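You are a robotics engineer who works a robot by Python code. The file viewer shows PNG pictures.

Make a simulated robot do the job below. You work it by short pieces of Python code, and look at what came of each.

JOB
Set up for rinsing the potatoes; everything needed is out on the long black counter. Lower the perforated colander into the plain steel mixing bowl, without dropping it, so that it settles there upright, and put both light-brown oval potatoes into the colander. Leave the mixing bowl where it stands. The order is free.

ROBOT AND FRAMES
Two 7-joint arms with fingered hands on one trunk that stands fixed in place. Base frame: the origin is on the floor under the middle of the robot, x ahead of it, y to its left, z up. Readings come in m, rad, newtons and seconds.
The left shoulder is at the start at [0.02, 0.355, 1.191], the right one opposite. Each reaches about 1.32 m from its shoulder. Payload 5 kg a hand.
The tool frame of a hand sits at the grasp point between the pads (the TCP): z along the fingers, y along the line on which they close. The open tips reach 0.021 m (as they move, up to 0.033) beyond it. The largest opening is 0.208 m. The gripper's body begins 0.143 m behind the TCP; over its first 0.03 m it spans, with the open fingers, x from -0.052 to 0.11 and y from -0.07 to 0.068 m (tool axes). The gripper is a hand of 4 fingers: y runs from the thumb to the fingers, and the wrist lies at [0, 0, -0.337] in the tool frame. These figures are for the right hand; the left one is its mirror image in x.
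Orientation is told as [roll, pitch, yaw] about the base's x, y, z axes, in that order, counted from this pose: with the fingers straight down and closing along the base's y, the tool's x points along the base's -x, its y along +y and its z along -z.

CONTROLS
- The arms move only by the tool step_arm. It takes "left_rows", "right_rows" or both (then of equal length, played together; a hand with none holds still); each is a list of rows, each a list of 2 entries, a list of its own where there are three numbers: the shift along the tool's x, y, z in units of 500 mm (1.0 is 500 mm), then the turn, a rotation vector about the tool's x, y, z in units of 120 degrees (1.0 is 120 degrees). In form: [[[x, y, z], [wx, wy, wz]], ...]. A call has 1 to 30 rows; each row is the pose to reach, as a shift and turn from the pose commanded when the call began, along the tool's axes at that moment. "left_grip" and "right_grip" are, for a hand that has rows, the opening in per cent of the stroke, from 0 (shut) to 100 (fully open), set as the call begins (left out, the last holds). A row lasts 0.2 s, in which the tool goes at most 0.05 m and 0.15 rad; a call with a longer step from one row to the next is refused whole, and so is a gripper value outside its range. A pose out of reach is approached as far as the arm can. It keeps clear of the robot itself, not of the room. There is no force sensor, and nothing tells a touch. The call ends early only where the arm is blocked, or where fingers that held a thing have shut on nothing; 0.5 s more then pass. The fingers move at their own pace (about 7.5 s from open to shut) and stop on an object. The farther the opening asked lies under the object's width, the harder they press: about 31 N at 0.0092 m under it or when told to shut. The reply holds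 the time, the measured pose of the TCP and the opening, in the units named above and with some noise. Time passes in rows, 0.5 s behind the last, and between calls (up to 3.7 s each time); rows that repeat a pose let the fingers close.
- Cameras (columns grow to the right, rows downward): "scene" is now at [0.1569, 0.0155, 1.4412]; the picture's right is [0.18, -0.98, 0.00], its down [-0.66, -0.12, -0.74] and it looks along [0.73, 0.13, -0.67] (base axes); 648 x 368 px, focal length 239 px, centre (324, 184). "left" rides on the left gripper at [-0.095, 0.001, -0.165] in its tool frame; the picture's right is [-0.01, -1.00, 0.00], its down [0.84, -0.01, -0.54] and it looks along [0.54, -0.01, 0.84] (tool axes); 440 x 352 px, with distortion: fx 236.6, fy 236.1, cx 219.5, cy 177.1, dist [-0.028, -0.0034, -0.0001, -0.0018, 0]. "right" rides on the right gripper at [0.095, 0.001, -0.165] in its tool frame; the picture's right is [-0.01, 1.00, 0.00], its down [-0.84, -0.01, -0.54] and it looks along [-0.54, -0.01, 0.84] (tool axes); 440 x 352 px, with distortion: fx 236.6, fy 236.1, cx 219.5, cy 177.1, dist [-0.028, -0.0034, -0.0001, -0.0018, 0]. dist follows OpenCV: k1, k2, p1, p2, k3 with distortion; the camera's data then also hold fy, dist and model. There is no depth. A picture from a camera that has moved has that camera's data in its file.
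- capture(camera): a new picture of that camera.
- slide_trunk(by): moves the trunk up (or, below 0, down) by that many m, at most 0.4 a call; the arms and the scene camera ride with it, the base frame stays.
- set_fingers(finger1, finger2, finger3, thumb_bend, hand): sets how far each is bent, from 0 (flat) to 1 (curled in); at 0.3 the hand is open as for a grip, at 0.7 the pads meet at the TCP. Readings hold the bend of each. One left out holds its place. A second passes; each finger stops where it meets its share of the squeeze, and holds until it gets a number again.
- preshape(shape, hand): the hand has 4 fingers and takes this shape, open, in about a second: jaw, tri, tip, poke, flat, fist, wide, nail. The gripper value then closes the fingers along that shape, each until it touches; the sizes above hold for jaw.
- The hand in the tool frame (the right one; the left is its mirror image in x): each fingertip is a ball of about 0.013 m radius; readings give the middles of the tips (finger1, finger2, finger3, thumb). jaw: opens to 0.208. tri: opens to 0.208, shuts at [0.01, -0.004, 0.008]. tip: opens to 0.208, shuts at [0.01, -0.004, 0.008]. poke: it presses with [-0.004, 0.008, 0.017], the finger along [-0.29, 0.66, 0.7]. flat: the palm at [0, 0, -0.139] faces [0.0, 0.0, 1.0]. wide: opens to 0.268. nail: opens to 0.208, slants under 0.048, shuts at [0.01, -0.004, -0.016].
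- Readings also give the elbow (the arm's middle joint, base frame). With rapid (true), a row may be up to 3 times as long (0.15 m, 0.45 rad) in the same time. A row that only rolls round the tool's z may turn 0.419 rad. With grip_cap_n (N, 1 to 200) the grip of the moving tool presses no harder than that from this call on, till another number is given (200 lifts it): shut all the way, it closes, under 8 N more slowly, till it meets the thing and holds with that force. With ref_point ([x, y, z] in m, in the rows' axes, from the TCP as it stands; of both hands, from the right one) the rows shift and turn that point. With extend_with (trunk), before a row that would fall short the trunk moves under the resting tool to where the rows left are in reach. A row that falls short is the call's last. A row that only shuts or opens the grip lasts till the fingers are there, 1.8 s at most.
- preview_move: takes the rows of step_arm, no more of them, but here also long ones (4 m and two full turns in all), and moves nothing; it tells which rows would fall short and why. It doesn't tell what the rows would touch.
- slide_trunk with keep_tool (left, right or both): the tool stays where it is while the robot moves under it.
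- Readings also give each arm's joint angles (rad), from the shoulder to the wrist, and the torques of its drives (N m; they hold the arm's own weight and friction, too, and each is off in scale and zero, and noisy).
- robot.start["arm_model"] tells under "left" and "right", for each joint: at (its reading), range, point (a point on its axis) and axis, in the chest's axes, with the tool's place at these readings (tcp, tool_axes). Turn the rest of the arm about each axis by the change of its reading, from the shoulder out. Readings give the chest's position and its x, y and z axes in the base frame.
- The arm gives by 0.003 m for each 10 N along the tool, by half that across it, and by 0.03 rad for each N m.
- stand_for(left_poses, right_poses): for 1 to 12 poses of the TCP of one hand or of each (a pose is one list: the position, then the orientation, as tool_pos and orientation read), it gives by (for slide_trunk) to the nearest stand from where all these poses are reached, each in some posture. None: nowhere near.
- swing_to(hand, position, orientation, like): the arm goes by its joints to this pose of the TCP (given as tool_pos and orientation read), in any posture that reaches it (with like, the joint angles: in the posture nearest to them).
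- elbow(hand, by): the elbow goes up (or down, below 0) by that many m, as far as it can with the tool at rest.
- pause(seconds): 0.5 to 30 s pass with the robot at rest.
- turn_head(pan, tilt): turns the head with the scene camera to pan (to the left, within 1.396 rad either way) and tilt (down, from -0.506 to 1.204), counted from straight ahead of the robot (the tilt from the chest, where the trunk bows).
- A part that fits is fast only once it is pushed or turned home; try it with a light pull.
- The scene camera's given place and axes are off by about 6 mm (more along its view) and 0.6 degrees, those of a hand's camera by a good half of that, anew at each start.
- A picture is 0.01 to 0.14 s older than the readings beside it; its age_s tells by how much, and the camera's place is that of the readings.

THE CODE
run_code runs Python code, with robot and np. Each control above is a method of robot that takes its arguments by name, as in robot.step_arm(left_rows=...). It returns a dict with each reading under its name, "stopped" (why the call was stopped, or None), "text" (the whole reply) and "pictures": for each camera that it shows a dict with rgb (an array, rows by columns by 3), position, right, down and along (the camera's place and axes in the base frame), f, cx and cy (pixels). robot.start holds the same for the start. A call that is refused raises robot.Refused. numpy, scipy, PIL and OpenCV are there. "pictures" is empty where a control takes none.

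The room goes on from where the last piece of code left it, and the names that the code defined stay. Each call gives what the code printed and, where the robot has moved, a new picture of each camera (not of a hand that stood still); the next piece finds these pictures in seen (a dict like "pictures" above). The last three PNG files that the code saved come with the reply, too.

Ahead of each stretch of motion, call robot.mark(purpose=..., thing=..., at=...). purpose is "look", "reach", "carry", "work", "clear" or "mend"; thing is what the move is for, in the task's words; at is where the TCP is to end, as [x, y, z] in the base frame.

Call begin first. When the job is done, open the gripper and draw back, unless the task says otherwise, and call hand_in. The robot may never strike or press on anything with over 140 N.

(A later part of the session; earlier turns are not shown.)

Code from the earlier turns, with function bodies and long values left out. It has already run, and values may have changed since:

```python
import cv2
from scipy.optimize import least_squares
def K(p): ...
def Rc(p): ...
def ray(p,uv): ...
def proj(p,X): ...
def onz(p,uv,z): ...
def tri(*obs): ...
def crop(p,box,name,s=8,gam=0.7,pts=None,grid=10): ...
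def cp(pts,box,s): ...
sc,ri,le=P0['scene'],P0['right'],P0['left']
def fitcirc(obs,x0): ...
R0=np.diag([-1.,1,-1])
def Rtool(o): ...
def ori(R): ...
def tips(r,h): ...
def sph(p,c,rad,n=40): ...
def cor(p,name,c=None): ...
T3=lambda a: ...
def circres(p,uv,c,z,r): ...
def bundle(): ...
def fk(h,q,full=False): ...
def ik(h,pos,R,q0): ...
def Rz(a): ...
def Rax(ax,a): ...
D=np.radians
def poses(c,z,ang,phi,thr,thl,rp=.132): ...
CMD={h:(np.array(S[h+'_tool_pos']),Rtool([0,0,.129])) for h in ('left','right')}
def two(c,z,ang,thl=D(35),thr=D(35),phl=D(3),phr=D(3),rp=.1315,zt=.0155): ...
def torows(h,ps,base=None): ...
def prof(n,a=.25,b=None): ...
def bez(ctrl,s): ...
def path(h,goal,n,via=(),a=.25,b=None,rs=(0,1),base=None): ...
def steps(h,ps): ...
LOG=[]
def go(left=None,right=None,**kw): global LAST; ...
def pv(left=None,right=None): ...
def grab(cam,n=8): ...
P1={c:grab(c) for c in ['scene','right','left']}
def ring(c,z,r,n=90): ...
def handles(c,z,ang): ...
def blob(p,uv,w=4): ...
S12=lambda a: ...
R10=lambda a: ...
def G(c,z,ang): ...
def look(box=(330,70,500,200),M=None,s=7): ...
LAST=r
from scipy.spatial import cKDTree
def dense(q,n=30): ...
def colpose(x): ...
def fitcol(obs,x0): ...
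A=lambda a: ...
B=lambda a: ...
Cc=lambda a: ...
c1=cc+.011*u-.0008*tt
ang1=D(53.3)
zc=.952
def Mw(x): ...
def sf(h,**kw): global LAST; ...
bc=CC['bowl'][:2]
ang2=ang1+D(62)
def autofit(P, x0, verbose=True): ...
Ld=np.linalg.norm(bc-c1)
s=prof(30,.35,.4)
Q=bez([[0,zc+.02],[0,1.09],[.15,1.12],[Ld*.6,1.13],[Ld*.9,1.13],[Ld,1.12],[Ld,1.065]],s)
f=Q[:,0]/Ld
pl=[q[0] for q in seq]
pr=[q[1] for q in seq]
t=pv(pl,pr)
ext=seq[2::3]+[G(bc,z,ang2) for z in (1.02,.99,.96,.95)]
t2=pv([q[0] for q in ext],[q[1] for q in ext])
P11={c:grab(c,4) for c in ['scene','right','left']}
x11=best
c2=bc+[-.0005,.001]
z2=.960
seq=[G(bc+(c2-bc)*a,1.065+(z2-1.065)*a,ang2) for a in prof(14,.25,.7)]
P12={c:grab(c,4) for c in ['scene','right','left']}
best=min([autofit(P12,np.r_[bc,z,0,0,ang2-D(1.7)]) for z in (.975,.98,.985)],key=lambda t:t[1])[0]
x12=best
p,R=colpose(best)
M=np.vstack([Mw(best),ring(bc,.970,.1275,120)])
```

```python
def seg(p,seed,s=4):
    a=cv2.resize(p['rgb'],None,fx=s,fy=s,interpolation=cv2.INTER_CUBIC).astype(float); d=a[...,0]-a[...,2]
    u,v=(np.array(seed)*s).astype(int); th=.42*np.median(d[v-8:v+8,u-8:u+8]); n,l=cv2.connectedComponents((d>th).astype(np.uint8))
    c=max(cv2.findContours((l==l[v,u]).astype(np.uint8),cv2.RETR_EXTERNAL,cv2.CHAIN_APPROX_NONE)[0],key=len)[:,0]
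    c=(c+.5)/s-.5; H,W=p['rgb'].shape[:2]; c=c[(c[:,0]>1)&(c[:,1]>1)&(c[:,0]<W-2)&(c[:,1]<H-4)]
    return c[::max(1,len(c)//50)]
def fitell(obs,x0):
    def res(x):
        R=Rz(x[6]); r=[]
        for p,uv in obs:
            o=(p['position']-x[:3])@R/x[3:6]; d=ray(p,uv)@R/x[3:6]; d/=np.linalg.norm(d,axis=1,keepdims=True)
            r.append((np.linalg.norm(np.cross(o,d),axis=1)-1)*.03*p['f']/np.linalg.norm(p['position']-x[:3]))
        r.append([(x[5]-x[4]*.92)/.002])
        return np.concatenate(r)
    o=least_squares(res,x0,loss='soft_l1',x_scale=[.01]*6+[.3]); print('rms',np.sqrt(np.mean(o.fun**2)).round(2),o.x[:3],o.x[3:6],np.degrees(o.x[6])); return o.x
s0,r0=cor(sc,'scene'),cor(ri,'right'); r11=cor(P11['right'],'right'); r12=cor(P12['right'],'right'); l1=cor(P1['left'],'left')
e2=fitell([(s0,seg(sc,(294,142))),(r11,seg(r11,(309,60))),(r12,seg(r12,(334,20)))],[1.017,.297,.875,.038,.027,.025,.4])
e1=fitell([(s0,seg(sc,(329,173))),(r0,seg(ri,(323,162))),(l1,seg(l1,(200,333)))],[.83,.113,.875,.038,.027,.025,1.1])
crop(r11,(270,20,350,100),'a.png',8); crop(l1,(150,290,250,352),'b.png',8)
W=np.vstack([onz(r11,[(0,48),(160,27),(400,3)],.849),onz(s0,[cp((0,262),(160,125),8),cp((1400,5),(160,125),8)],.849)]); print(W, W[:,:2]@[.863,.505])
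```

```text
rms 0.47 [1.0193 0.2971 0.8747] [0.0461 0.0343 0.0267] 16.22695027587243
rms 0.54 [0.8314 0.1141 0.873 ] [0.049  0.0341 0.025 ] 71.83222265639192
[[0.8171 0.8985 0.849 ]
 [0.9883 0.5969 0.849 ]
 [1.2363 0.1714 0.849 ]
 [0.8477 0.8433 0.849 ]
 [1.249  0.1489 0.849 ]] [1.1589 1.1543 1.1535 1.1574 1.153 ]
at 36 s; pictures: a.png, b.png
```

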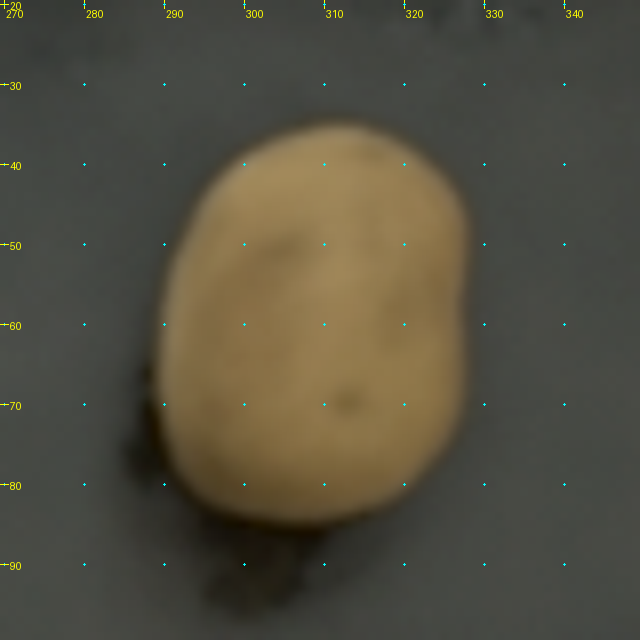

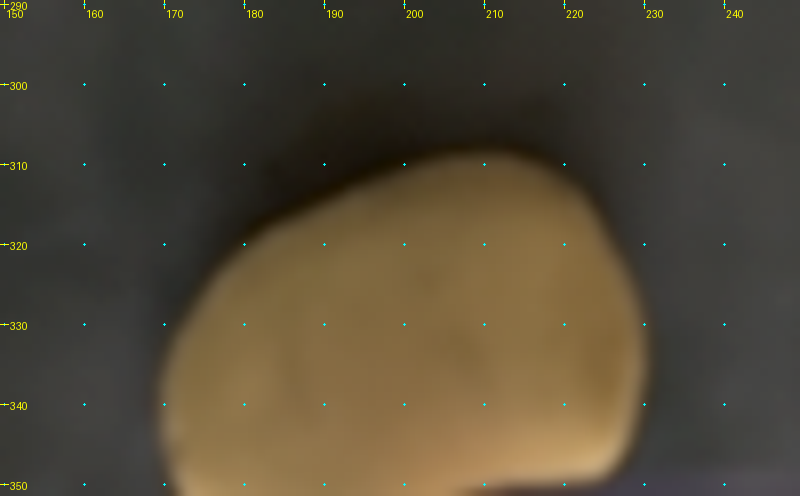

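```python
H=.105
def rprof(h,p,q): return .06+(.113-.06)*(1-(1-np.clip(h/H,0,1))**p)**(1/q)
sil=[(s0,cp([(232,470),(245,550),(280,625),(325,690),(890,650),(800,720),(700,770)],(355,110),12),np.r_[.9346,-.1493,.9725,0,0,0]),
     (cor(P11['scene'],'scene'),cp([(420,605),(470,640),(540,678),(600,697),(945,470),(935,550),(905,610)],(110,80),7),x11)]
def res(k):
    r=[]; hs=np.linspace(0,H*.93,80)
    for cam,uv,x in sil:
        p,R=colpose(x); o=(cam['position']-p)@R; dd=ray(cam,uv)@R
        for d in dd:
            t=(hs-H-o[2])/d[2]; r.append(np.min(np.linalg.norm(o[:2]+t[:,None]*d[:2],axis=1)-rprof(hs,*k)-.001))
    return r
o=least_squares(res,[2,1.5]); PK=o.x; print(PK,o.fun, rprof(np.array([.005,.01,.02,.03,.04,.06,.08,.093]),*PK))
# finger joints at tip y=.049
Rr=Rtool(LOG[0]['right_orientation']);tr=np.array(LOG[0]['right_tool_pos']); r1=cor(P1['right'],'right')
for uv in [cp((595,258),(25,80),6),(332,119),(407,154)]:
    d=Rr.T@ray(r1,uv);o_=Rr.T@(r1['position']-tr); print(o_+d*(.043-o_[0])/d[0])
```

```text
[1.523  1.3701] [-0.0008  0.0021  0.0019  0.0023  0.0004 -0.0007 -0.0017 -0.0003 -0.0015 -0.0027 -0.0052 -0.0004  0.0033  0.0028] [0.0677 0.0727 0.0807 0.0872 0.0928 0.1019 0.1086 0.1116]
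[ 0.043  -0.0577 -0.0254]
[ 0.043   0.071  -0.0228]
[ 0.043   0.0869 -0.0702]
at 36 s; pictures: none, as the robot has not moved
```

```python
def hand(yaw,tilt): return Rz(yaw)@Rax([0,1,0],-tilt)@R0
def at_tips(P,R): return (np.array(P)-R@[0,0,.008],R)
g2=at_tips(e2[:3]+[0,0,-.003],hand(e2[6],D(12)))
pre2=(g2[0]+[-.012,0,.07],g2[1])
L0,Rr0=CMD['left'][0],CMD['right'][0]
pl=path('left',pre2,20,via=[L0+[0,0,.15],L0+[.03,-.02,.15],pre2[0]+[-.06,.03,.16]],a=.3,b=.35,rs=(.1,1))
park=(np.array([.70,-.22,1.14]),CMD['right'][1])
pr=path('right',park,20,via=[Rr0+[0,0,.13],Rr0+[0,-.03,.15]],a=.25,b=.35)
print(steps('left',pl),steps('right',pr)); t=pv(pl,pr); print(t); print(pv(pl+[g2],pr+[park]))
print(np.array([p[0]-L0 for p in pl[:9]]).T.round(3)); print(np.array([p[0]-Rr0 for p in pr[:9]]).T.round(3))
print(np.array([np.r_[np.linalg.norm(p[0][:2]-bc),p[0][2],np.linalg.norm(p[0]-q[0])] for p,q in zip(pl,pr)]).T.round(3))
```

```text
(np.float64(0.044766009249680286), 0.05343179260546253) (np.float64(0.04639210820929913), 4.384152692186483e-17)
every row is in reach
every row is in reach
[[ 0.     0.     0.     0.003  0.013  0.04   0.074  0.109  0.144]
 [-0.    -0.    -0.    -0.002 -0.01  -0.031 -0.059 -0.087 -0.115]
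 [ 0.001  0.008  0.024  0.052  0.088  0.114  0.123  0.123  0.119]]
[[-0.    -0.    -0.    -0.    -0.002 -0.005 -0.009 -0.013 -0.016]
 [-0.    -0.    -0.001 -0.009 -0.037 -0.079 -0.124 -0.17  -0.216]
 [ 0.001  0.011  0.034  0.07   0.104  0.124  0.134  0.14   0.145]]
[[0.135 0.135 0.135 0.132 0.122 0.098 0.078 0.081 0.105 0.139 0.177 0.216 0.255 0.293 0.324 0.346 0.359 0.365 0.367 0.367]
 [0.984 0.991 1.008 1.036 1.071 1.097 1.106 1.107 1.102 1.094 1.083 1.069 1.052 1.031 1.007 0.984 0.966 0.955 0.95  0.949]
 [0.265 0.265 0.266 0.271 0.285 0.296 0.307 0.324 0.346 0.373 0.403 0.436 0.473 0.512 0.55  0.583 0.608 0.623 0.629 0.63 ]]
at 36 s; pictures: scene
```

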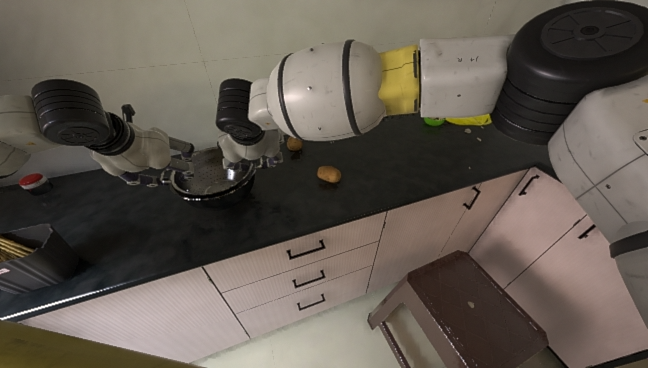

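```python
robot.mark(purpose='clear',thing='colander',at=list(map(float,CMD['left'][0])))
r=go([CMD['left']],[CMD['right']],left_grip=34,right_grip=34)
if min(r['left_fingertips'][1][1],r['right_fingertips'][1][1])>.039:
    robot.mark(purpose='reach',thing='far potato',at=list(map(float,g2[0])))
    r=go(pl,pr,left_grip=46)
    P13={c:grab(c,4) for c in ['scene','left']}
    def ell(e,n=40):
        t=np.linspace(0,2*np.pi,n,endpoint=False); return np.c_[e[3]*np.cos(t),e[4]*np.sin(t),0*t]@Rz(e[6]).T+e[:3]
    crop(P13['left'],(100,20,340,260),'a.png',5,grid=20,pts=proj(cor(P13['left'],'left'),ell(e2)))
    crop(P13['scene'],(140,70,350,220),'c.png',7,grid=20,pts=proj(cor(P13['scene'],'scene'),ring(bc,.970,.1275,60)))
```

```text
stopped: None t 37.5
left pos [0.633, 0.5819, 0.9828] err [-0.0012 -0.001  -0.0004] rot err [-0.0008  0.0014  0.0011] w 0.0713
  bend [0.56, 0.57, 0.56, 0.56] tips [[-0.0293, 0.0485, 0.0085], [0.0285, 0.0477, 0.0083], [0.0284, -0.0485, 0.008], [-0.0287, -0.0476, 0.0074]]
  q [1.997, 1.4, -1.859, 2.307, -2.021, 1.461, -0.201] tau [26.97, -15.72, 26.62, -3.41, -2.39, -1.92, -0.98]
right pos [0.7465, 0.3428, 0.9848] err [0.0009 0.0006 0.    ] rot err [ 0.0002  0.001  -0.0015] w 0.0709
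  bend [0.57, 0.56, 0.56, 0.56] tips [[0.0293, 0.0483, 0.008], [-0.0291, 0.0484, 0.0093], [-0.0295, -0.0489, 0.0084], [0.0291, -0.0476, 0.0076]]
  q [1.916, -0.218, -1.838, 1.375, -1.855, 1.03, -0.225] tau [56.81, 13.03, 23.85, -15.05, -2.79, -1.3, -0.93]
stopped: None t 42.0
left pos [1.0051, 0.2973, 0.95] err [-0.0006  0.0007  0.0005] rot err [-0.0021 -0.0033  0.0032] w 0.096
  bend [0.52, 0.52, 0.52, 0.51] tips [[-0.0284, 0.0601, 0.0087], [0.0292, 0.0609, 0.0079], [0.0286, -0.0597, 0.0081], [-0.0295, -0.0609, 0.008]]
  q [1.742, 0.316, -1.752, 0.845, -1.517, 1.433, -0.759] tau [71.36, 0.69, 21.91, -3.86, -0.34, -1.79, -1.05]
right pos [0.6992, -0.2191, 1.1393] err [-0.0008  0.0009 -0.0007] rot err [ 0.0012  0.0026 -0.0002] w 0.0709
  bend [0.56, 0.56, 0.56, 0.56] tips [[0.0293, 0.0483, 0.008], [-0.0291, 0.0484, 0.0093], [-0.0288, -0.0482, 0.0078], [0.0291, -0.0476, 0.0076]]
  q [2.149, 0.93, -1.773, 2.155, -1.641, 1.101, -0.691] tau [46.01, -9.32, 26.25, -15.82, -2.08, -2.32, -0.83]
at 42 s; pictures: scene, right, left, a.png, c.png
```

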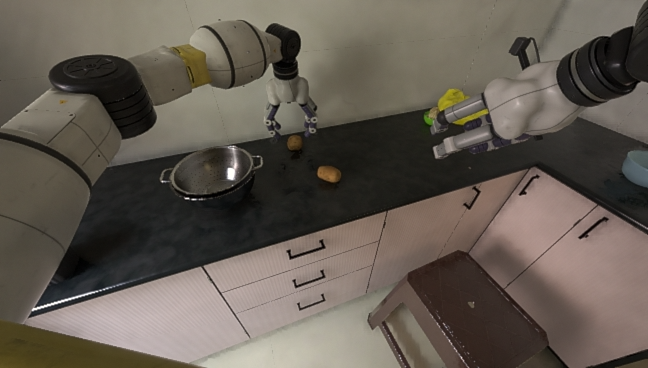

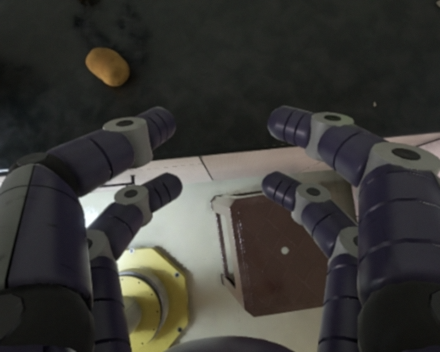

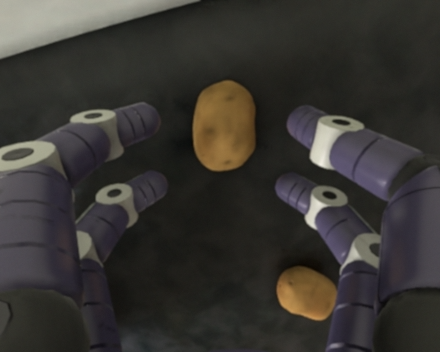

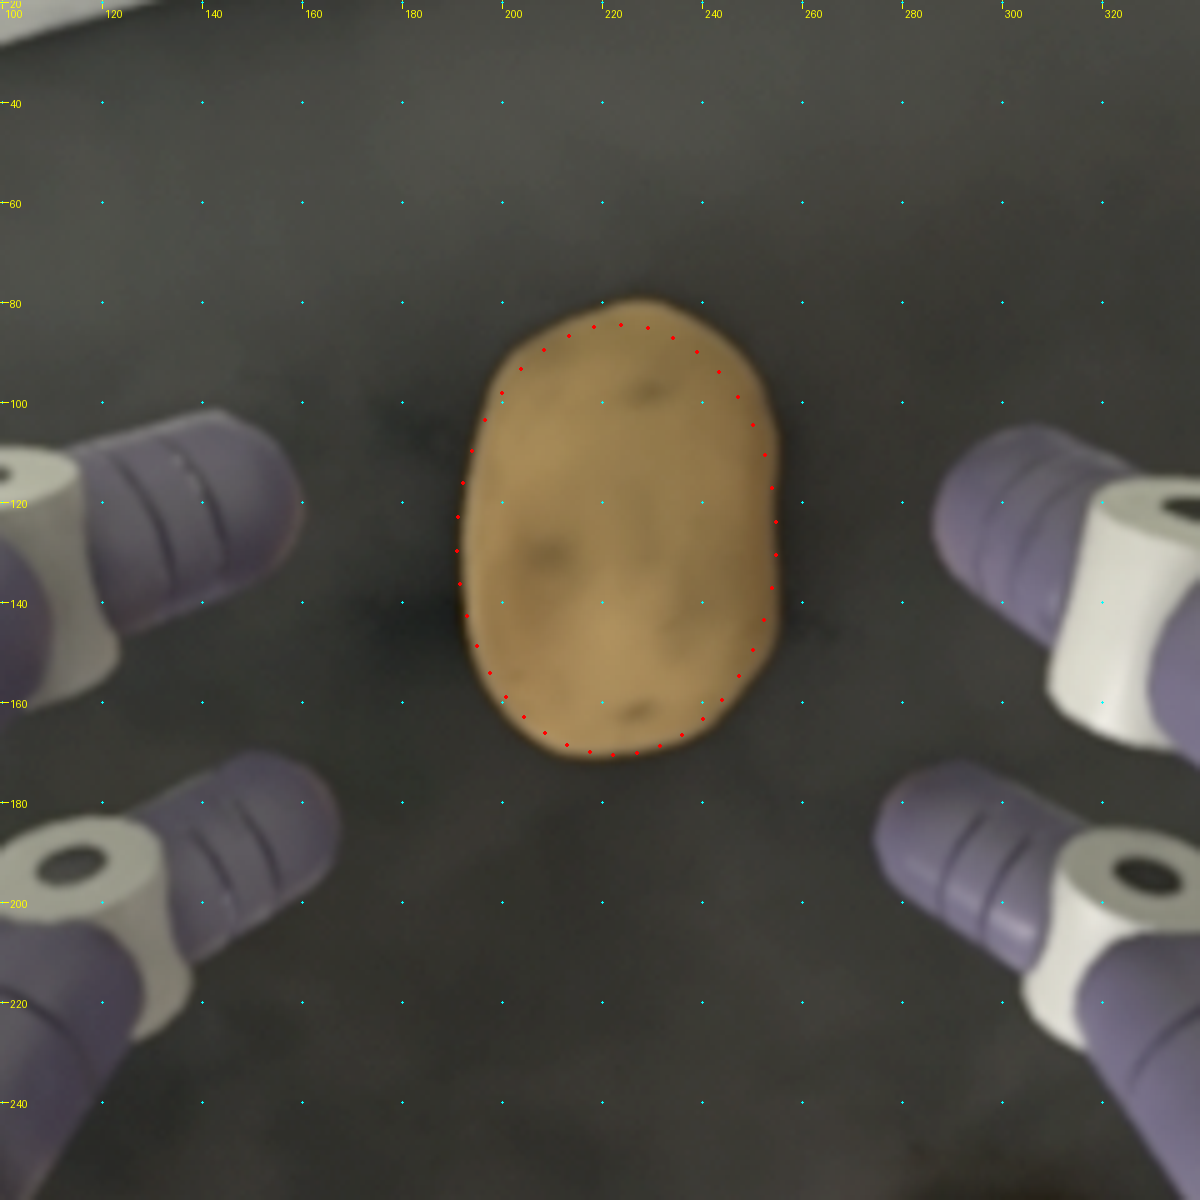

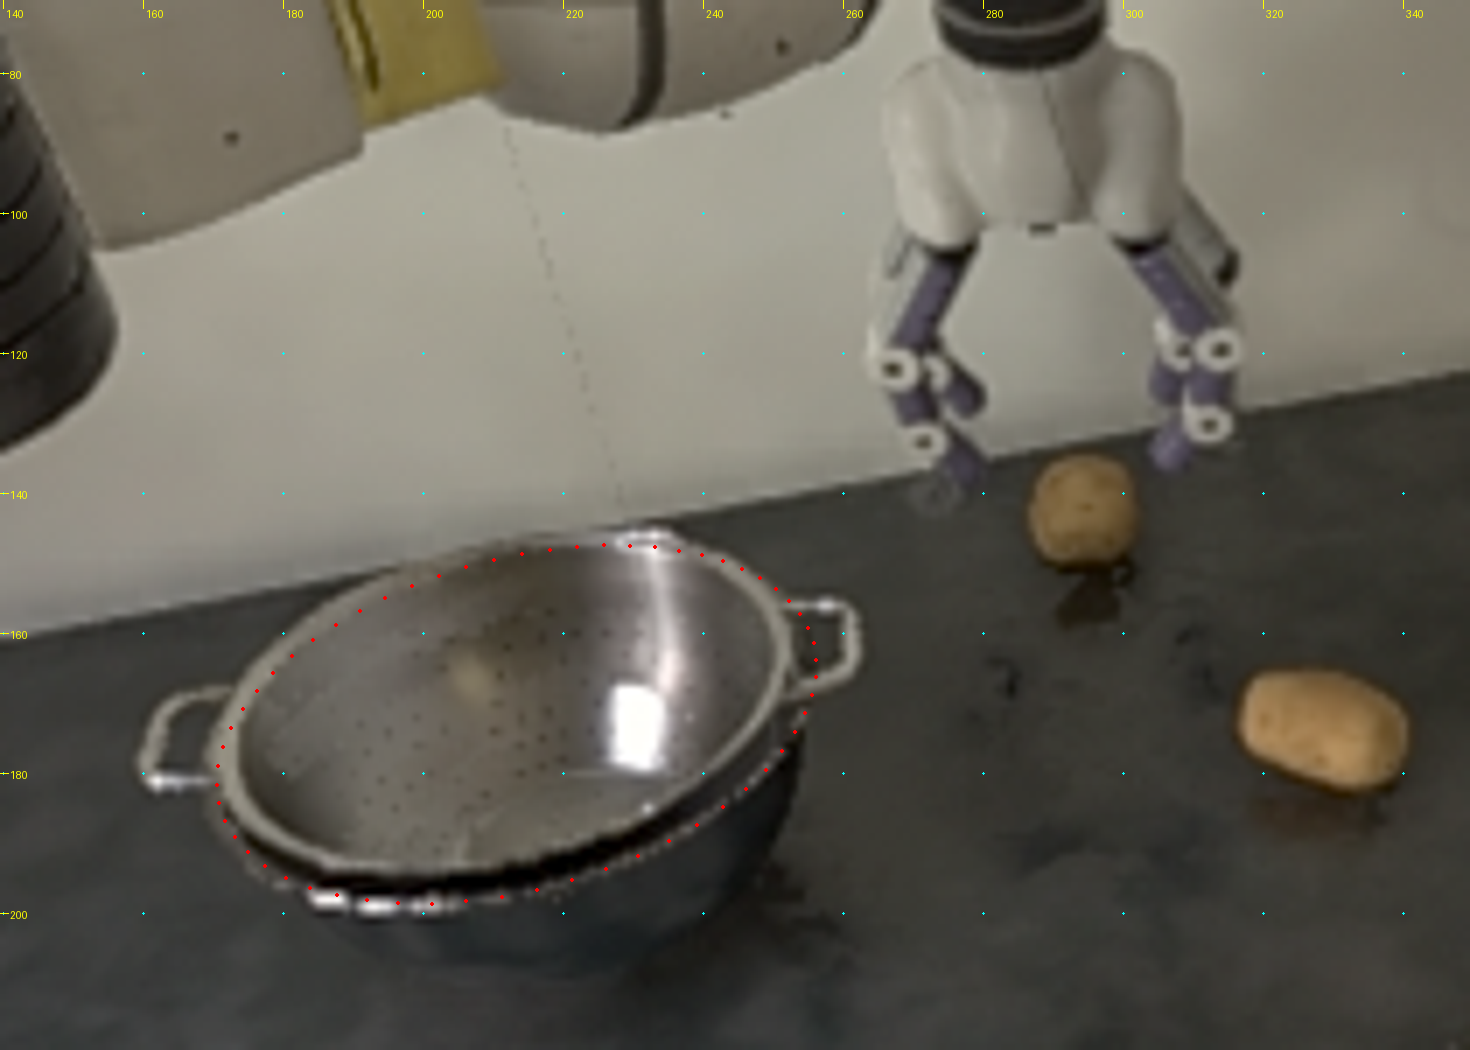

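```python
l13=cor(P13['left'],'left'); r13=cor(grab('right',4),'right')
e2=fitell([(s0,seg(sc,(294,142))),(r11,seg(r11,(309,60))),(r12,seg(r12,(334,20))),(l13,seg(l13,(224,125)))],e2)
e1=fitell([(s0,seg(sc,(329,173))),(r0,seg(ri,(323,162))),(l1,seg(l1,(200,333))),(r13,seg(r13,(107,66))),(l13,seg(l13,(305,292)))],e1)
g2=at_tips(np.r_[e2[:2],.8735],hand(e2[6],D(12)))
pl=path('left',g2,7,a=.35,b=.55); t=pv(pl); print(t)
if t.startswith('every'):
    robot.mark(purpose='reach',thing='far potato',at=list(map(float,g2[0])))
    r=go(pl,left_grip=38)
    r=go([CMD['left']],left_grip=0,grip_cap_n=12)
    P14={c:grab(c,2) for c in ['scene','left']}
    P14={c:grab(c,3) for c in ['scene','left']}
    crop(P14['left'],(100,50,340,260),'a.png',4,grid=20,pts=proj(cor(P14['left'],'left'),ell(e2)))
    crop(P14['scene'],(250,100,350,190),'c.png',8,grid=20)
```

```text
rms 0.66 [1.0207 0.297  0.8741] [0.0492 0.0347 0.0223] 12.952060299100166
rms 0.66 [0.8309 0.1132 0.8745] [0.0485 0.0353 0.0285] 73.863777182114
every row is in reach
stopped: None t 43.7
left pos [1.0193, 0.2961, 0.8834] err [ 0.0002 -0.0005  0.0021] rot err [-0.0008 -0.0008  0.0027] w 0.0774
  bend [0.55, 0.55, 0.55, 0.55] tips [[-0.0291, 0.0518, 0.0095], [0.0285, 0.0519, 0.0095], [0.0292, -0.0521, 0.0096], [-0.0282, -0.0518, 0.0093]]
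  q [1.663, 0.293, -1.756, 0.791, -1.534, 1.361, -0.84] tau [74.58, -0.18, 21.58, -2.27, -0.43, -2.06, -0.81]
stopped: None t 45.4
left pos [1.0183, 0.2951, 0.882] err [-0.0008 -0.0015  0.0007] rot err [-0.0027 -0.0012  0.0023] w 0.0487
  bend [0.61, 0.61, 0.6, 0.61] tips [[-0.0293, 0.0361, 0.0084], [0.0286, 0.0366, 0.0082], [0.0291, -0.04, 0.0084], [-0.0297, -0.0362, 0.0078]]
  q [1.663, 0.295, -1.756, 0.792, -1.534, 1.361, -0.838] tau [73.97, -1.33, 21.47, -2.71, -0.25, -2.03, -0.86]
at 45 s; pictures: scene, left, a.png, c.png
```

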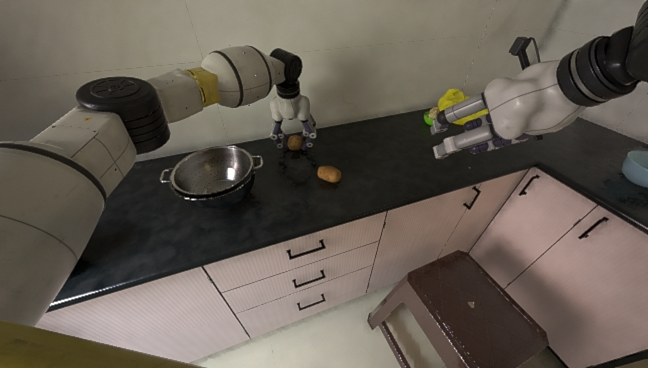

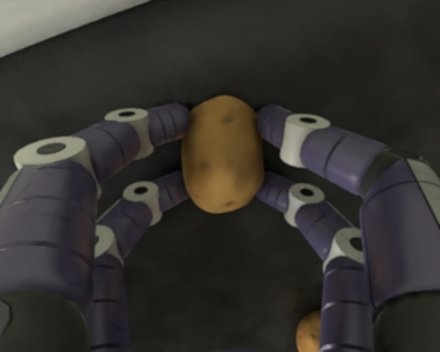

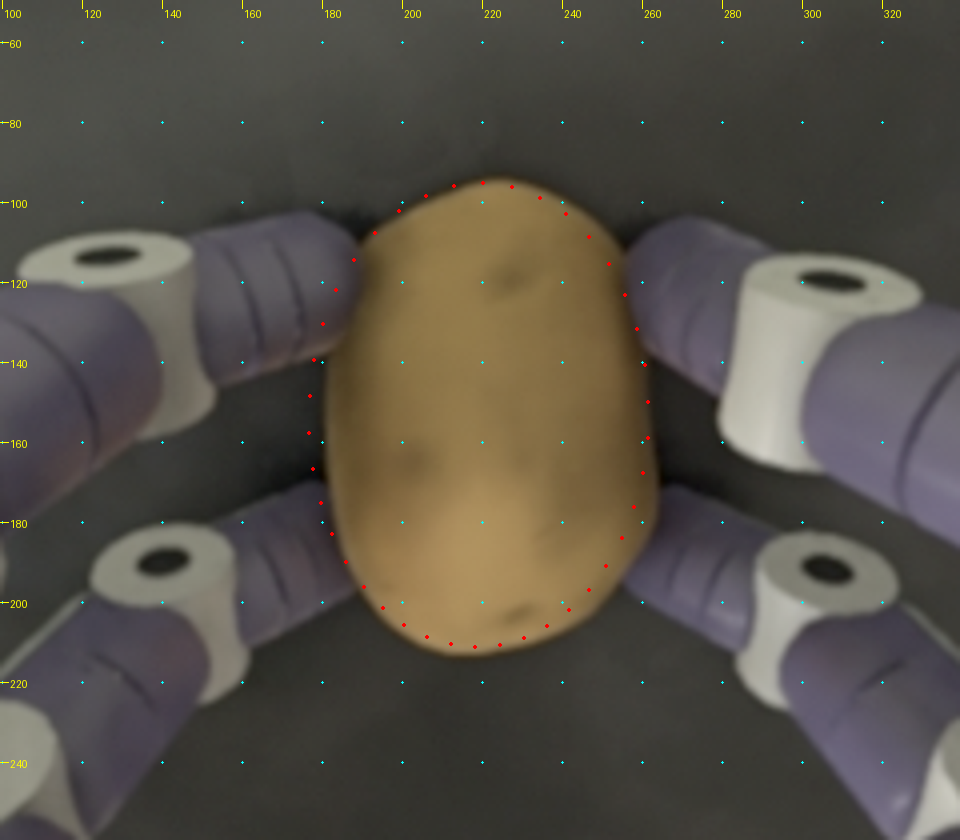

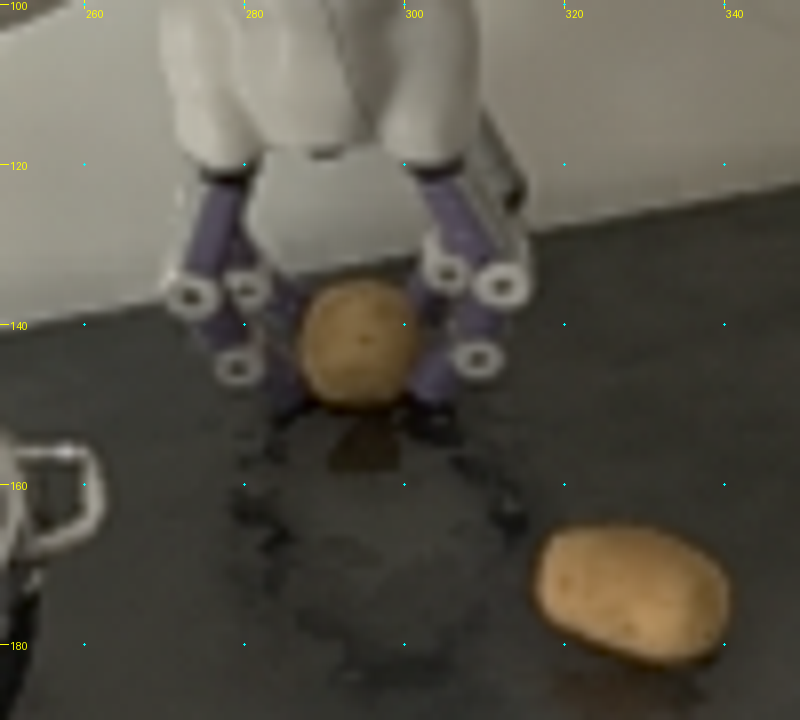

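```python
CP=np.array([.672,.455]); ZF=.9845-H
hs=H*np.linspace(0,1,120)**1.5
PROF=np.vstack([np.c_[np.linspace(0,.06,60),np.zeros(60)],np.c_[rprof(hs,*PK),hs],np.c_[np.linspace(.113,.152,40),np.full(40,H)]]); PTREE=cKDTree(PROF)
def sdist(X):
    X=np.atleast_2d(X); rr=np.linalg.norm(X[:,:2]-CP,axis=1); h=X[:,2]-ZF
    d,_=PTREE.query(np.c_[rr,h]); free=(h>H)|((h>0)&(rr<rprof(h,*PK))); return np.where(free,d,-d)
def fingerpts(y):
    J=np.array([[y,.008],[np.interp(y,[.013,.049,.117],[.035,.0645,.112]),-.024],[np.interp(y,[.013,.049,.117],[.072,.085,.094]),-.071],[.049,-.139]])
    q=dense(J,6); rad=np.linspace(.013,.016,len(q))
    return np.vstack([np.c_[np.full(len(q),sx*.029),sy*q[:,0],q[:,1]] for sx in(1,-1) for sy in(1,-1)]),np.tile(rad,4)
BODY=np.array([[x,y,z] for x in np.linspace(-.115,.056,8) for y in (-.07,-.035,0,.035,.07) for z in (-.14,-.175,-.22)])
th,ph=np.meshgrid(np.linspace(0,np.pi,25),np.linspace(0,2*np.pi,40)); US=np.c_[np.cos(th).ravel(),(np.sin(th)*np.cos(ph)).ravel(),(np.sin(th)*np.sin(ph)).ravel()]
def inhand(e,r):
    R=Rtool(r['left_orientation']); return ((US*e[3:6])@Rz(e[6]).T+e[:3]-np.array(r['left_tool_pos']))@R
def clear(pose,POT,y=.046):
    p,R=pose; F,rad=fingerpts(y)
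    return np.array([(sdist(F@R.T+p)-rad).min(),sdist(BODY@R.T+p).min(),sdist(POT@R.T+p).min()])
POT2=inhand(np.r_[1.0207,.296,.876,.048,.034,.027,D(13)],LAST); print(POT2.mean(0))
def place(yaw,tilt,c,z): return at_tips(np.r_[CP+c*np.array([np.cos(yaw),np.sin(yaw)]),z],hand(yaw,tilt))
for tilt in (12,20,28,36,44):
    for c in (.02,.03,.035,.04,.045):
        for z in np.arange(.89,.99,.001):
            k=clear(place(D(50),D(tilt),c,z),POT2)
            if k[0]>=.003 and k[2]>=0: print(tilt,c,round(z,3),k); break
```

```text
[-0.0012  0.0009  0.0064]
12 0.02 0.905 [0.005  0.0563 0.0005]
12 0.03 0.914 [0.0035 0.0669 0.0079]
12 0.035 0.921 [0.0033 0.0746 0.0075]
12 0.04 0.929 [0.0032 0.083  0.0069]
12 0.045 0.939 [0.0033 0.0933 0.0067]
20 0.02 0.906 [0.0036 0.0416 0.0009]
20 0.03 0.908 [0.0031 0.045  0.0029]
20 0.035 0.915 [0.0031 0.0527 0.0071]
20 0.04 0.923 [0.0031 0.0613 0.0067]
20 0.045 0.933 [0.0034 0.0719 0.0067]
28 0.02 0.922 [0.003  0.0419 0.0154]
28 0.03 0.91 [0.0039 0.0299 0.0035]
28 0.035 0.91 [0.0037 0.0301 0.0035]
28 0.04 0.917 [0.0033 0.0376 0.0068]
28 0.045 0.926 [0.0034 0.0472 0.0065]
36 0.02 0.948 [0.0034 0.0503 0.0391]
36 0.03 0.925 [0.0031 0.0273 0.0161]
36 0.035 0.917 [0.0031 0.0193 0.0081]
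36 0.04 0.913 [0.0035 0.0153 0.0041]
36 0.045 0.918 [0.0031 0.0203 0.006 ]
44 0.02 0.962 [0.0036 0.0451 0.0487]
44 0.03 0.953 [0.0031 0.0361 0.0367]
44 0.035 0.937 [0.0031 0.0201 0.0254]
44 0.04 0.928 [0.003  0.0111 0.0164]
44 0.045 0.922 [0.0031 0.0051 0.0104]
at 45 s; pictures: none, as the robot has not moved
```

```python
p2=place(D(45),D(29),.035,.909); L0=CMD['left'][0]
pl=path('left',p2,24,via=[L0+[-.02,0,.2],L0+[-.12,.05,.25],p2[0]+[0,-.02,.3],p2[0]+[-.03,-.03,.15]],a=.25,b=.5,rs=(.05,.9))
print(steps('left',pl)); cl=np.array([clear(p,POT2,.038) for p in pl]); near=np.array([np.linalg.norm(p[0][:2]-CP) for p in pl])
print(np.c_[near,[p[0][2] for p in pl],cl].T.round(3)); t=pv(pl); print(t)
if t.startswith('every') and cl[near<.25].min()>0 and steps('left',pl)[0]<.05:
    robot.mark(purpose='carry',thing='far potato',at=list(map(float,p2[0])))
    r=go(pl)
    P15={c:grab(c,3) for c in ['scene','left']}
    M=np.vstack([Mw(x12),ring(CP,ZF,.06,40)])
    crop(P15['left'],(0,0,440,352),'a.png',3,grid=20,pts=proj(cor(P15['left'],'left'),M))
    crop(P15['scene'],(130,90,290,220),'c.png',7,grid=20,pts=proj(cor(P15['scene'],'scene'),Mw(x12)))
```

```text
(np.float64(0.04445755005419575), 0.07386572333088456)
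[[ 0.381  0.381  0.379  0.373  0.363  0.344  0.317  0.284  0.247  0.206  0.162  0.118  0.076  0.042  0.023  0.016  0.017  0.02   0.024  0.027  0.029
   0.031  0.031  0.031]
 [ 0.882  0.889  0.905  0.933  0.969  1.008  1.044  1.074  1.097  1.114  1.124  1.125  1.113  1.087  1.053  1.018  0.988  0.963  0.944  0.931  0.922
   0.918  0.916  0.916]
 [-0.309 -0.308 -0.306 -0.293 -0.275  0.12   0.113  0.101  0.096  0.101  0.109  0.107  0.095  0.077  0.061  0.047  0.032  0.019  0.01   0.01   0.009
   0.004  0.003  0.002]
 [ 0.123  0.123  0.126  0.134  0.149  0.168  0.189  0.21   0.229  0.243  0.248  0.244  0.229  0.2    0.165  0.129  0.099  0.074  0.055  0.042  0.033
   0.029  0.027  0.027]
 [-0.297 -0.293 -0.286 -0.273 -0.257 -0.225  0.134  0.12   0.11   0.105  0.107  0.107  0.1    0.09   0.075  0.057  0.046  0.037  0.027  0.017  0.009
   0.004  0.002  0.002]]
every row is in reach
stopped: None t 50.4
left pos [0.6932, 0.4775, 0.9222] err [-0.0008  0.0005  0.0062] rot err [ 0.0013 -0.0013 -0.0024] w 0.0484
  bend [0.61, 0.61, 0.6, 0.61] tips [[-0.0293, 0.0361, 0.0084], [0.0286, 0.0366, 0.0082], [0.0291, -0.04, 0.0084], [-0.0305, -0.034, 0.0078]]
  q [1.939, 0.96, -1.958, 2.087, -1.913, 1.555, 0.333] tau [36.64, -6.08, 23.87, -2.43, -1.71, -0.87, -0.94]
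at 50 s; pictures: scene, left, a.png, c.png
```

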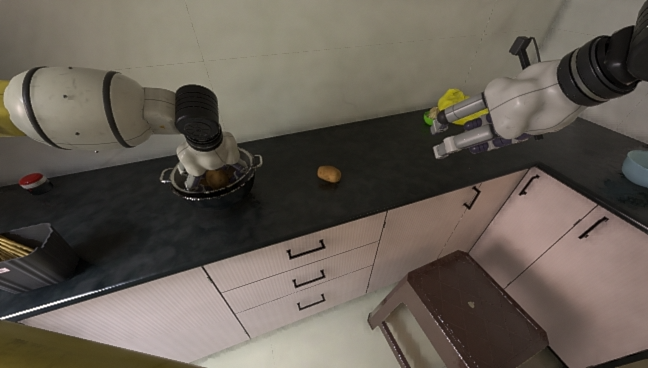

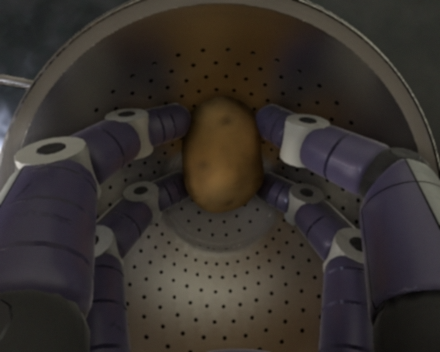

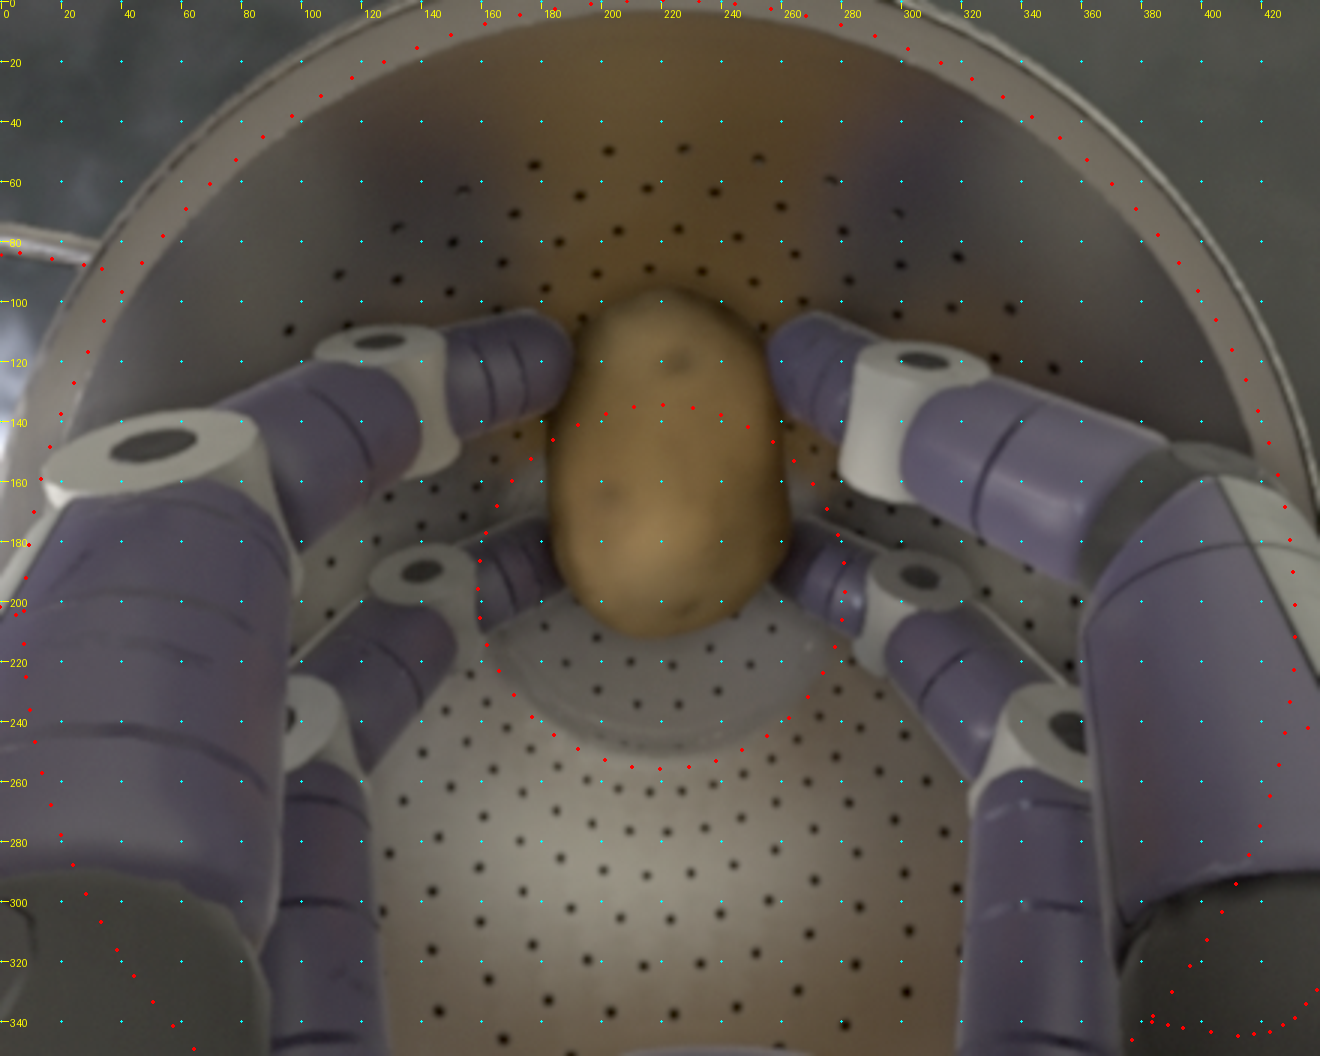

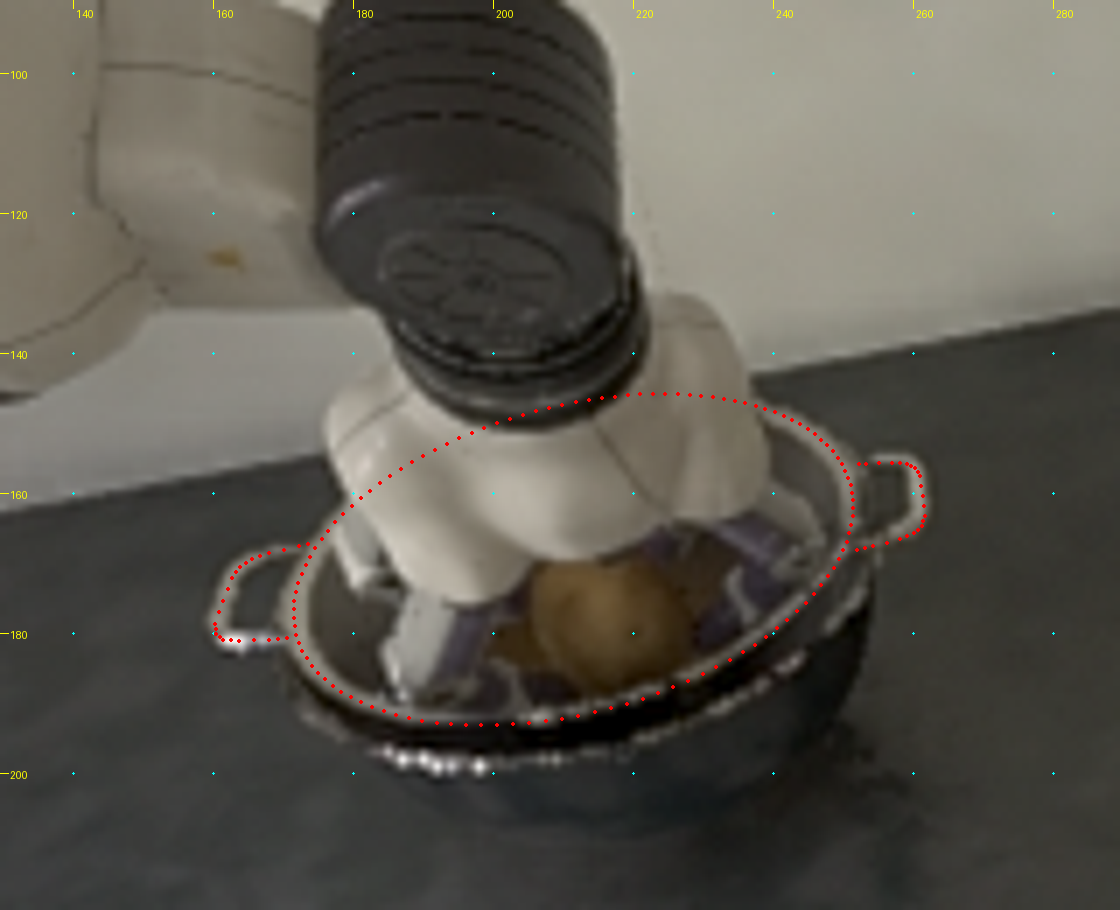

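```python
robot.mark(purpose='clear',thing='far potato',at=list(map(float,p2[0]+[0,0,.007])))
r=go([(p2[0]+[0,0,z],p2[1]) for z in (.005,.007)],left_grip=32)
g1=at_tips(np.r_[e1[:2],.872],hand(e1[6],0)); pre1=(g1[0]+[0,0,.065],g1[1]); L0=CMD['left'][0]
pl=path('left',pre1,21,via=[L0+[-.04,-.04,.16],L0+[-.02,-.05,.27],pre1[0]+[-.03,.07,.2],pre1[0]+[0,0,.1]],a=.3,b=.35,rs=(.1,.95))
NOP=np.zeros((1,3))
cl=np.array([clear(p,NOP,min(.056,.046+.003*(i+1)))[:2] for i,p in enumerate(pl)]); near=np.array([np.linalg.norm(p[0][:2]-CP) for p in pl])
print(steps('left',pl)); print(np.c_[near,[p[0][2] for p in pl],cl].T.round(3)); t=pv(pl); print(t)
P16=grab('left',2); crop(P16,(60,40,380,300),'b.png',3,grid=0)
if t.startswith('every') and cl[near<.28].min()>0 and steps('left',pl)[0]<.05 and r['left_gripper_width']>.06:
    robot.mark(purpose='reach',thing='near potato',at=list(map(float,g1[0])))
    r=go(pl,left_grip=41)
    P17={c:grab(c,3) for c in ['scene','left']}
    crop(P17['left'],(100,20,340,260),'a.png',4,grid=20,pts=proj(cor(P17['left'],'left'),ell(e1)))
    crop(P17['scene'],(140,100,370,220),'c.png',7,grid=20)
```

```text
stopped: None t 51.3
left pos [0.6942, 0.4773, 0.9243] err [0.0002 0.0003 0.0013] rot err [-0.0007 -0.0005 -0.0029] w 0.0666
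  bend [0.57, 0.57, 0.56, 0.57] tips [[-0.0291, 0.0464, 0.009], [0.0289, 0.0468, 0.0091], [0.0302, -0.0493, 0.0094], [-0.0302, -0.0459, 0.009]]
  q [1.941, 0.96, -1.953, 2.086, -1.909, 1.56, 0.328] tau [44.47, -9.75, 28.69, -4.22, -2.12, -0.25, -0.74]
(np.float64(0.04302818557349925), 0.0882024984694468)
[[ 0.031  0.029  0.024  0.017  0.008  0.015  0.037  0.07   0.11   0.153  0.196  0.237  0.277  0.313  0.343  0.363  0.373  0.376  0.377  0.377  0.377]
 [ 0.924  0.929  0.943  0.967  1.001  1.039  1.075  1.103  1.118  1.122  1.119  1.108  1.091  1.067  1.038  1.008  0.981  0.961  0.95   0.946  0.945]
 [ 0.006  0.006  0.006  0.015  0.026  0.038  0.06   0.087  0.103  0.107  0.107  0.108  0.106  0.114  0.127  0.138 -0.296 -0.305 -0.31  -0.31  -0.31 ]
 [ 0.035  0.04   0.054  0.078  0.112  0.152  0.191  0.223  0.244  0.256  0.265  0.265  0.254  0.231  0.206  0.182  0.163  0.149  0.141  0.138  0.137]]
every row is in reach
stopped: None t 56.2
left pos [0.8308, 0.1133, 0.9468] err [-0.0001  0.0001  0.0018] rot err [-0.001   0.0003  0.0018] w 0.0848
  bend [0.54, 0.54, 0.54, 0.54] tips [[-0.0291, 0.0554, 0.0078], [0.029, 0.0554, 0.008], [0.0287, -0.055, 0.0089], [-0.0294, -0.0562, 0.0087]]
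  q [1.784, 0.278, -1.745, 1.201, -1.339, 1.539, 0.621] tau [64.89, 1.06, 25.69, -4.2, 0.04, -1.01, -1.04]
at 56 s; pictures: scene, left, b.png, a.png, c.png
```

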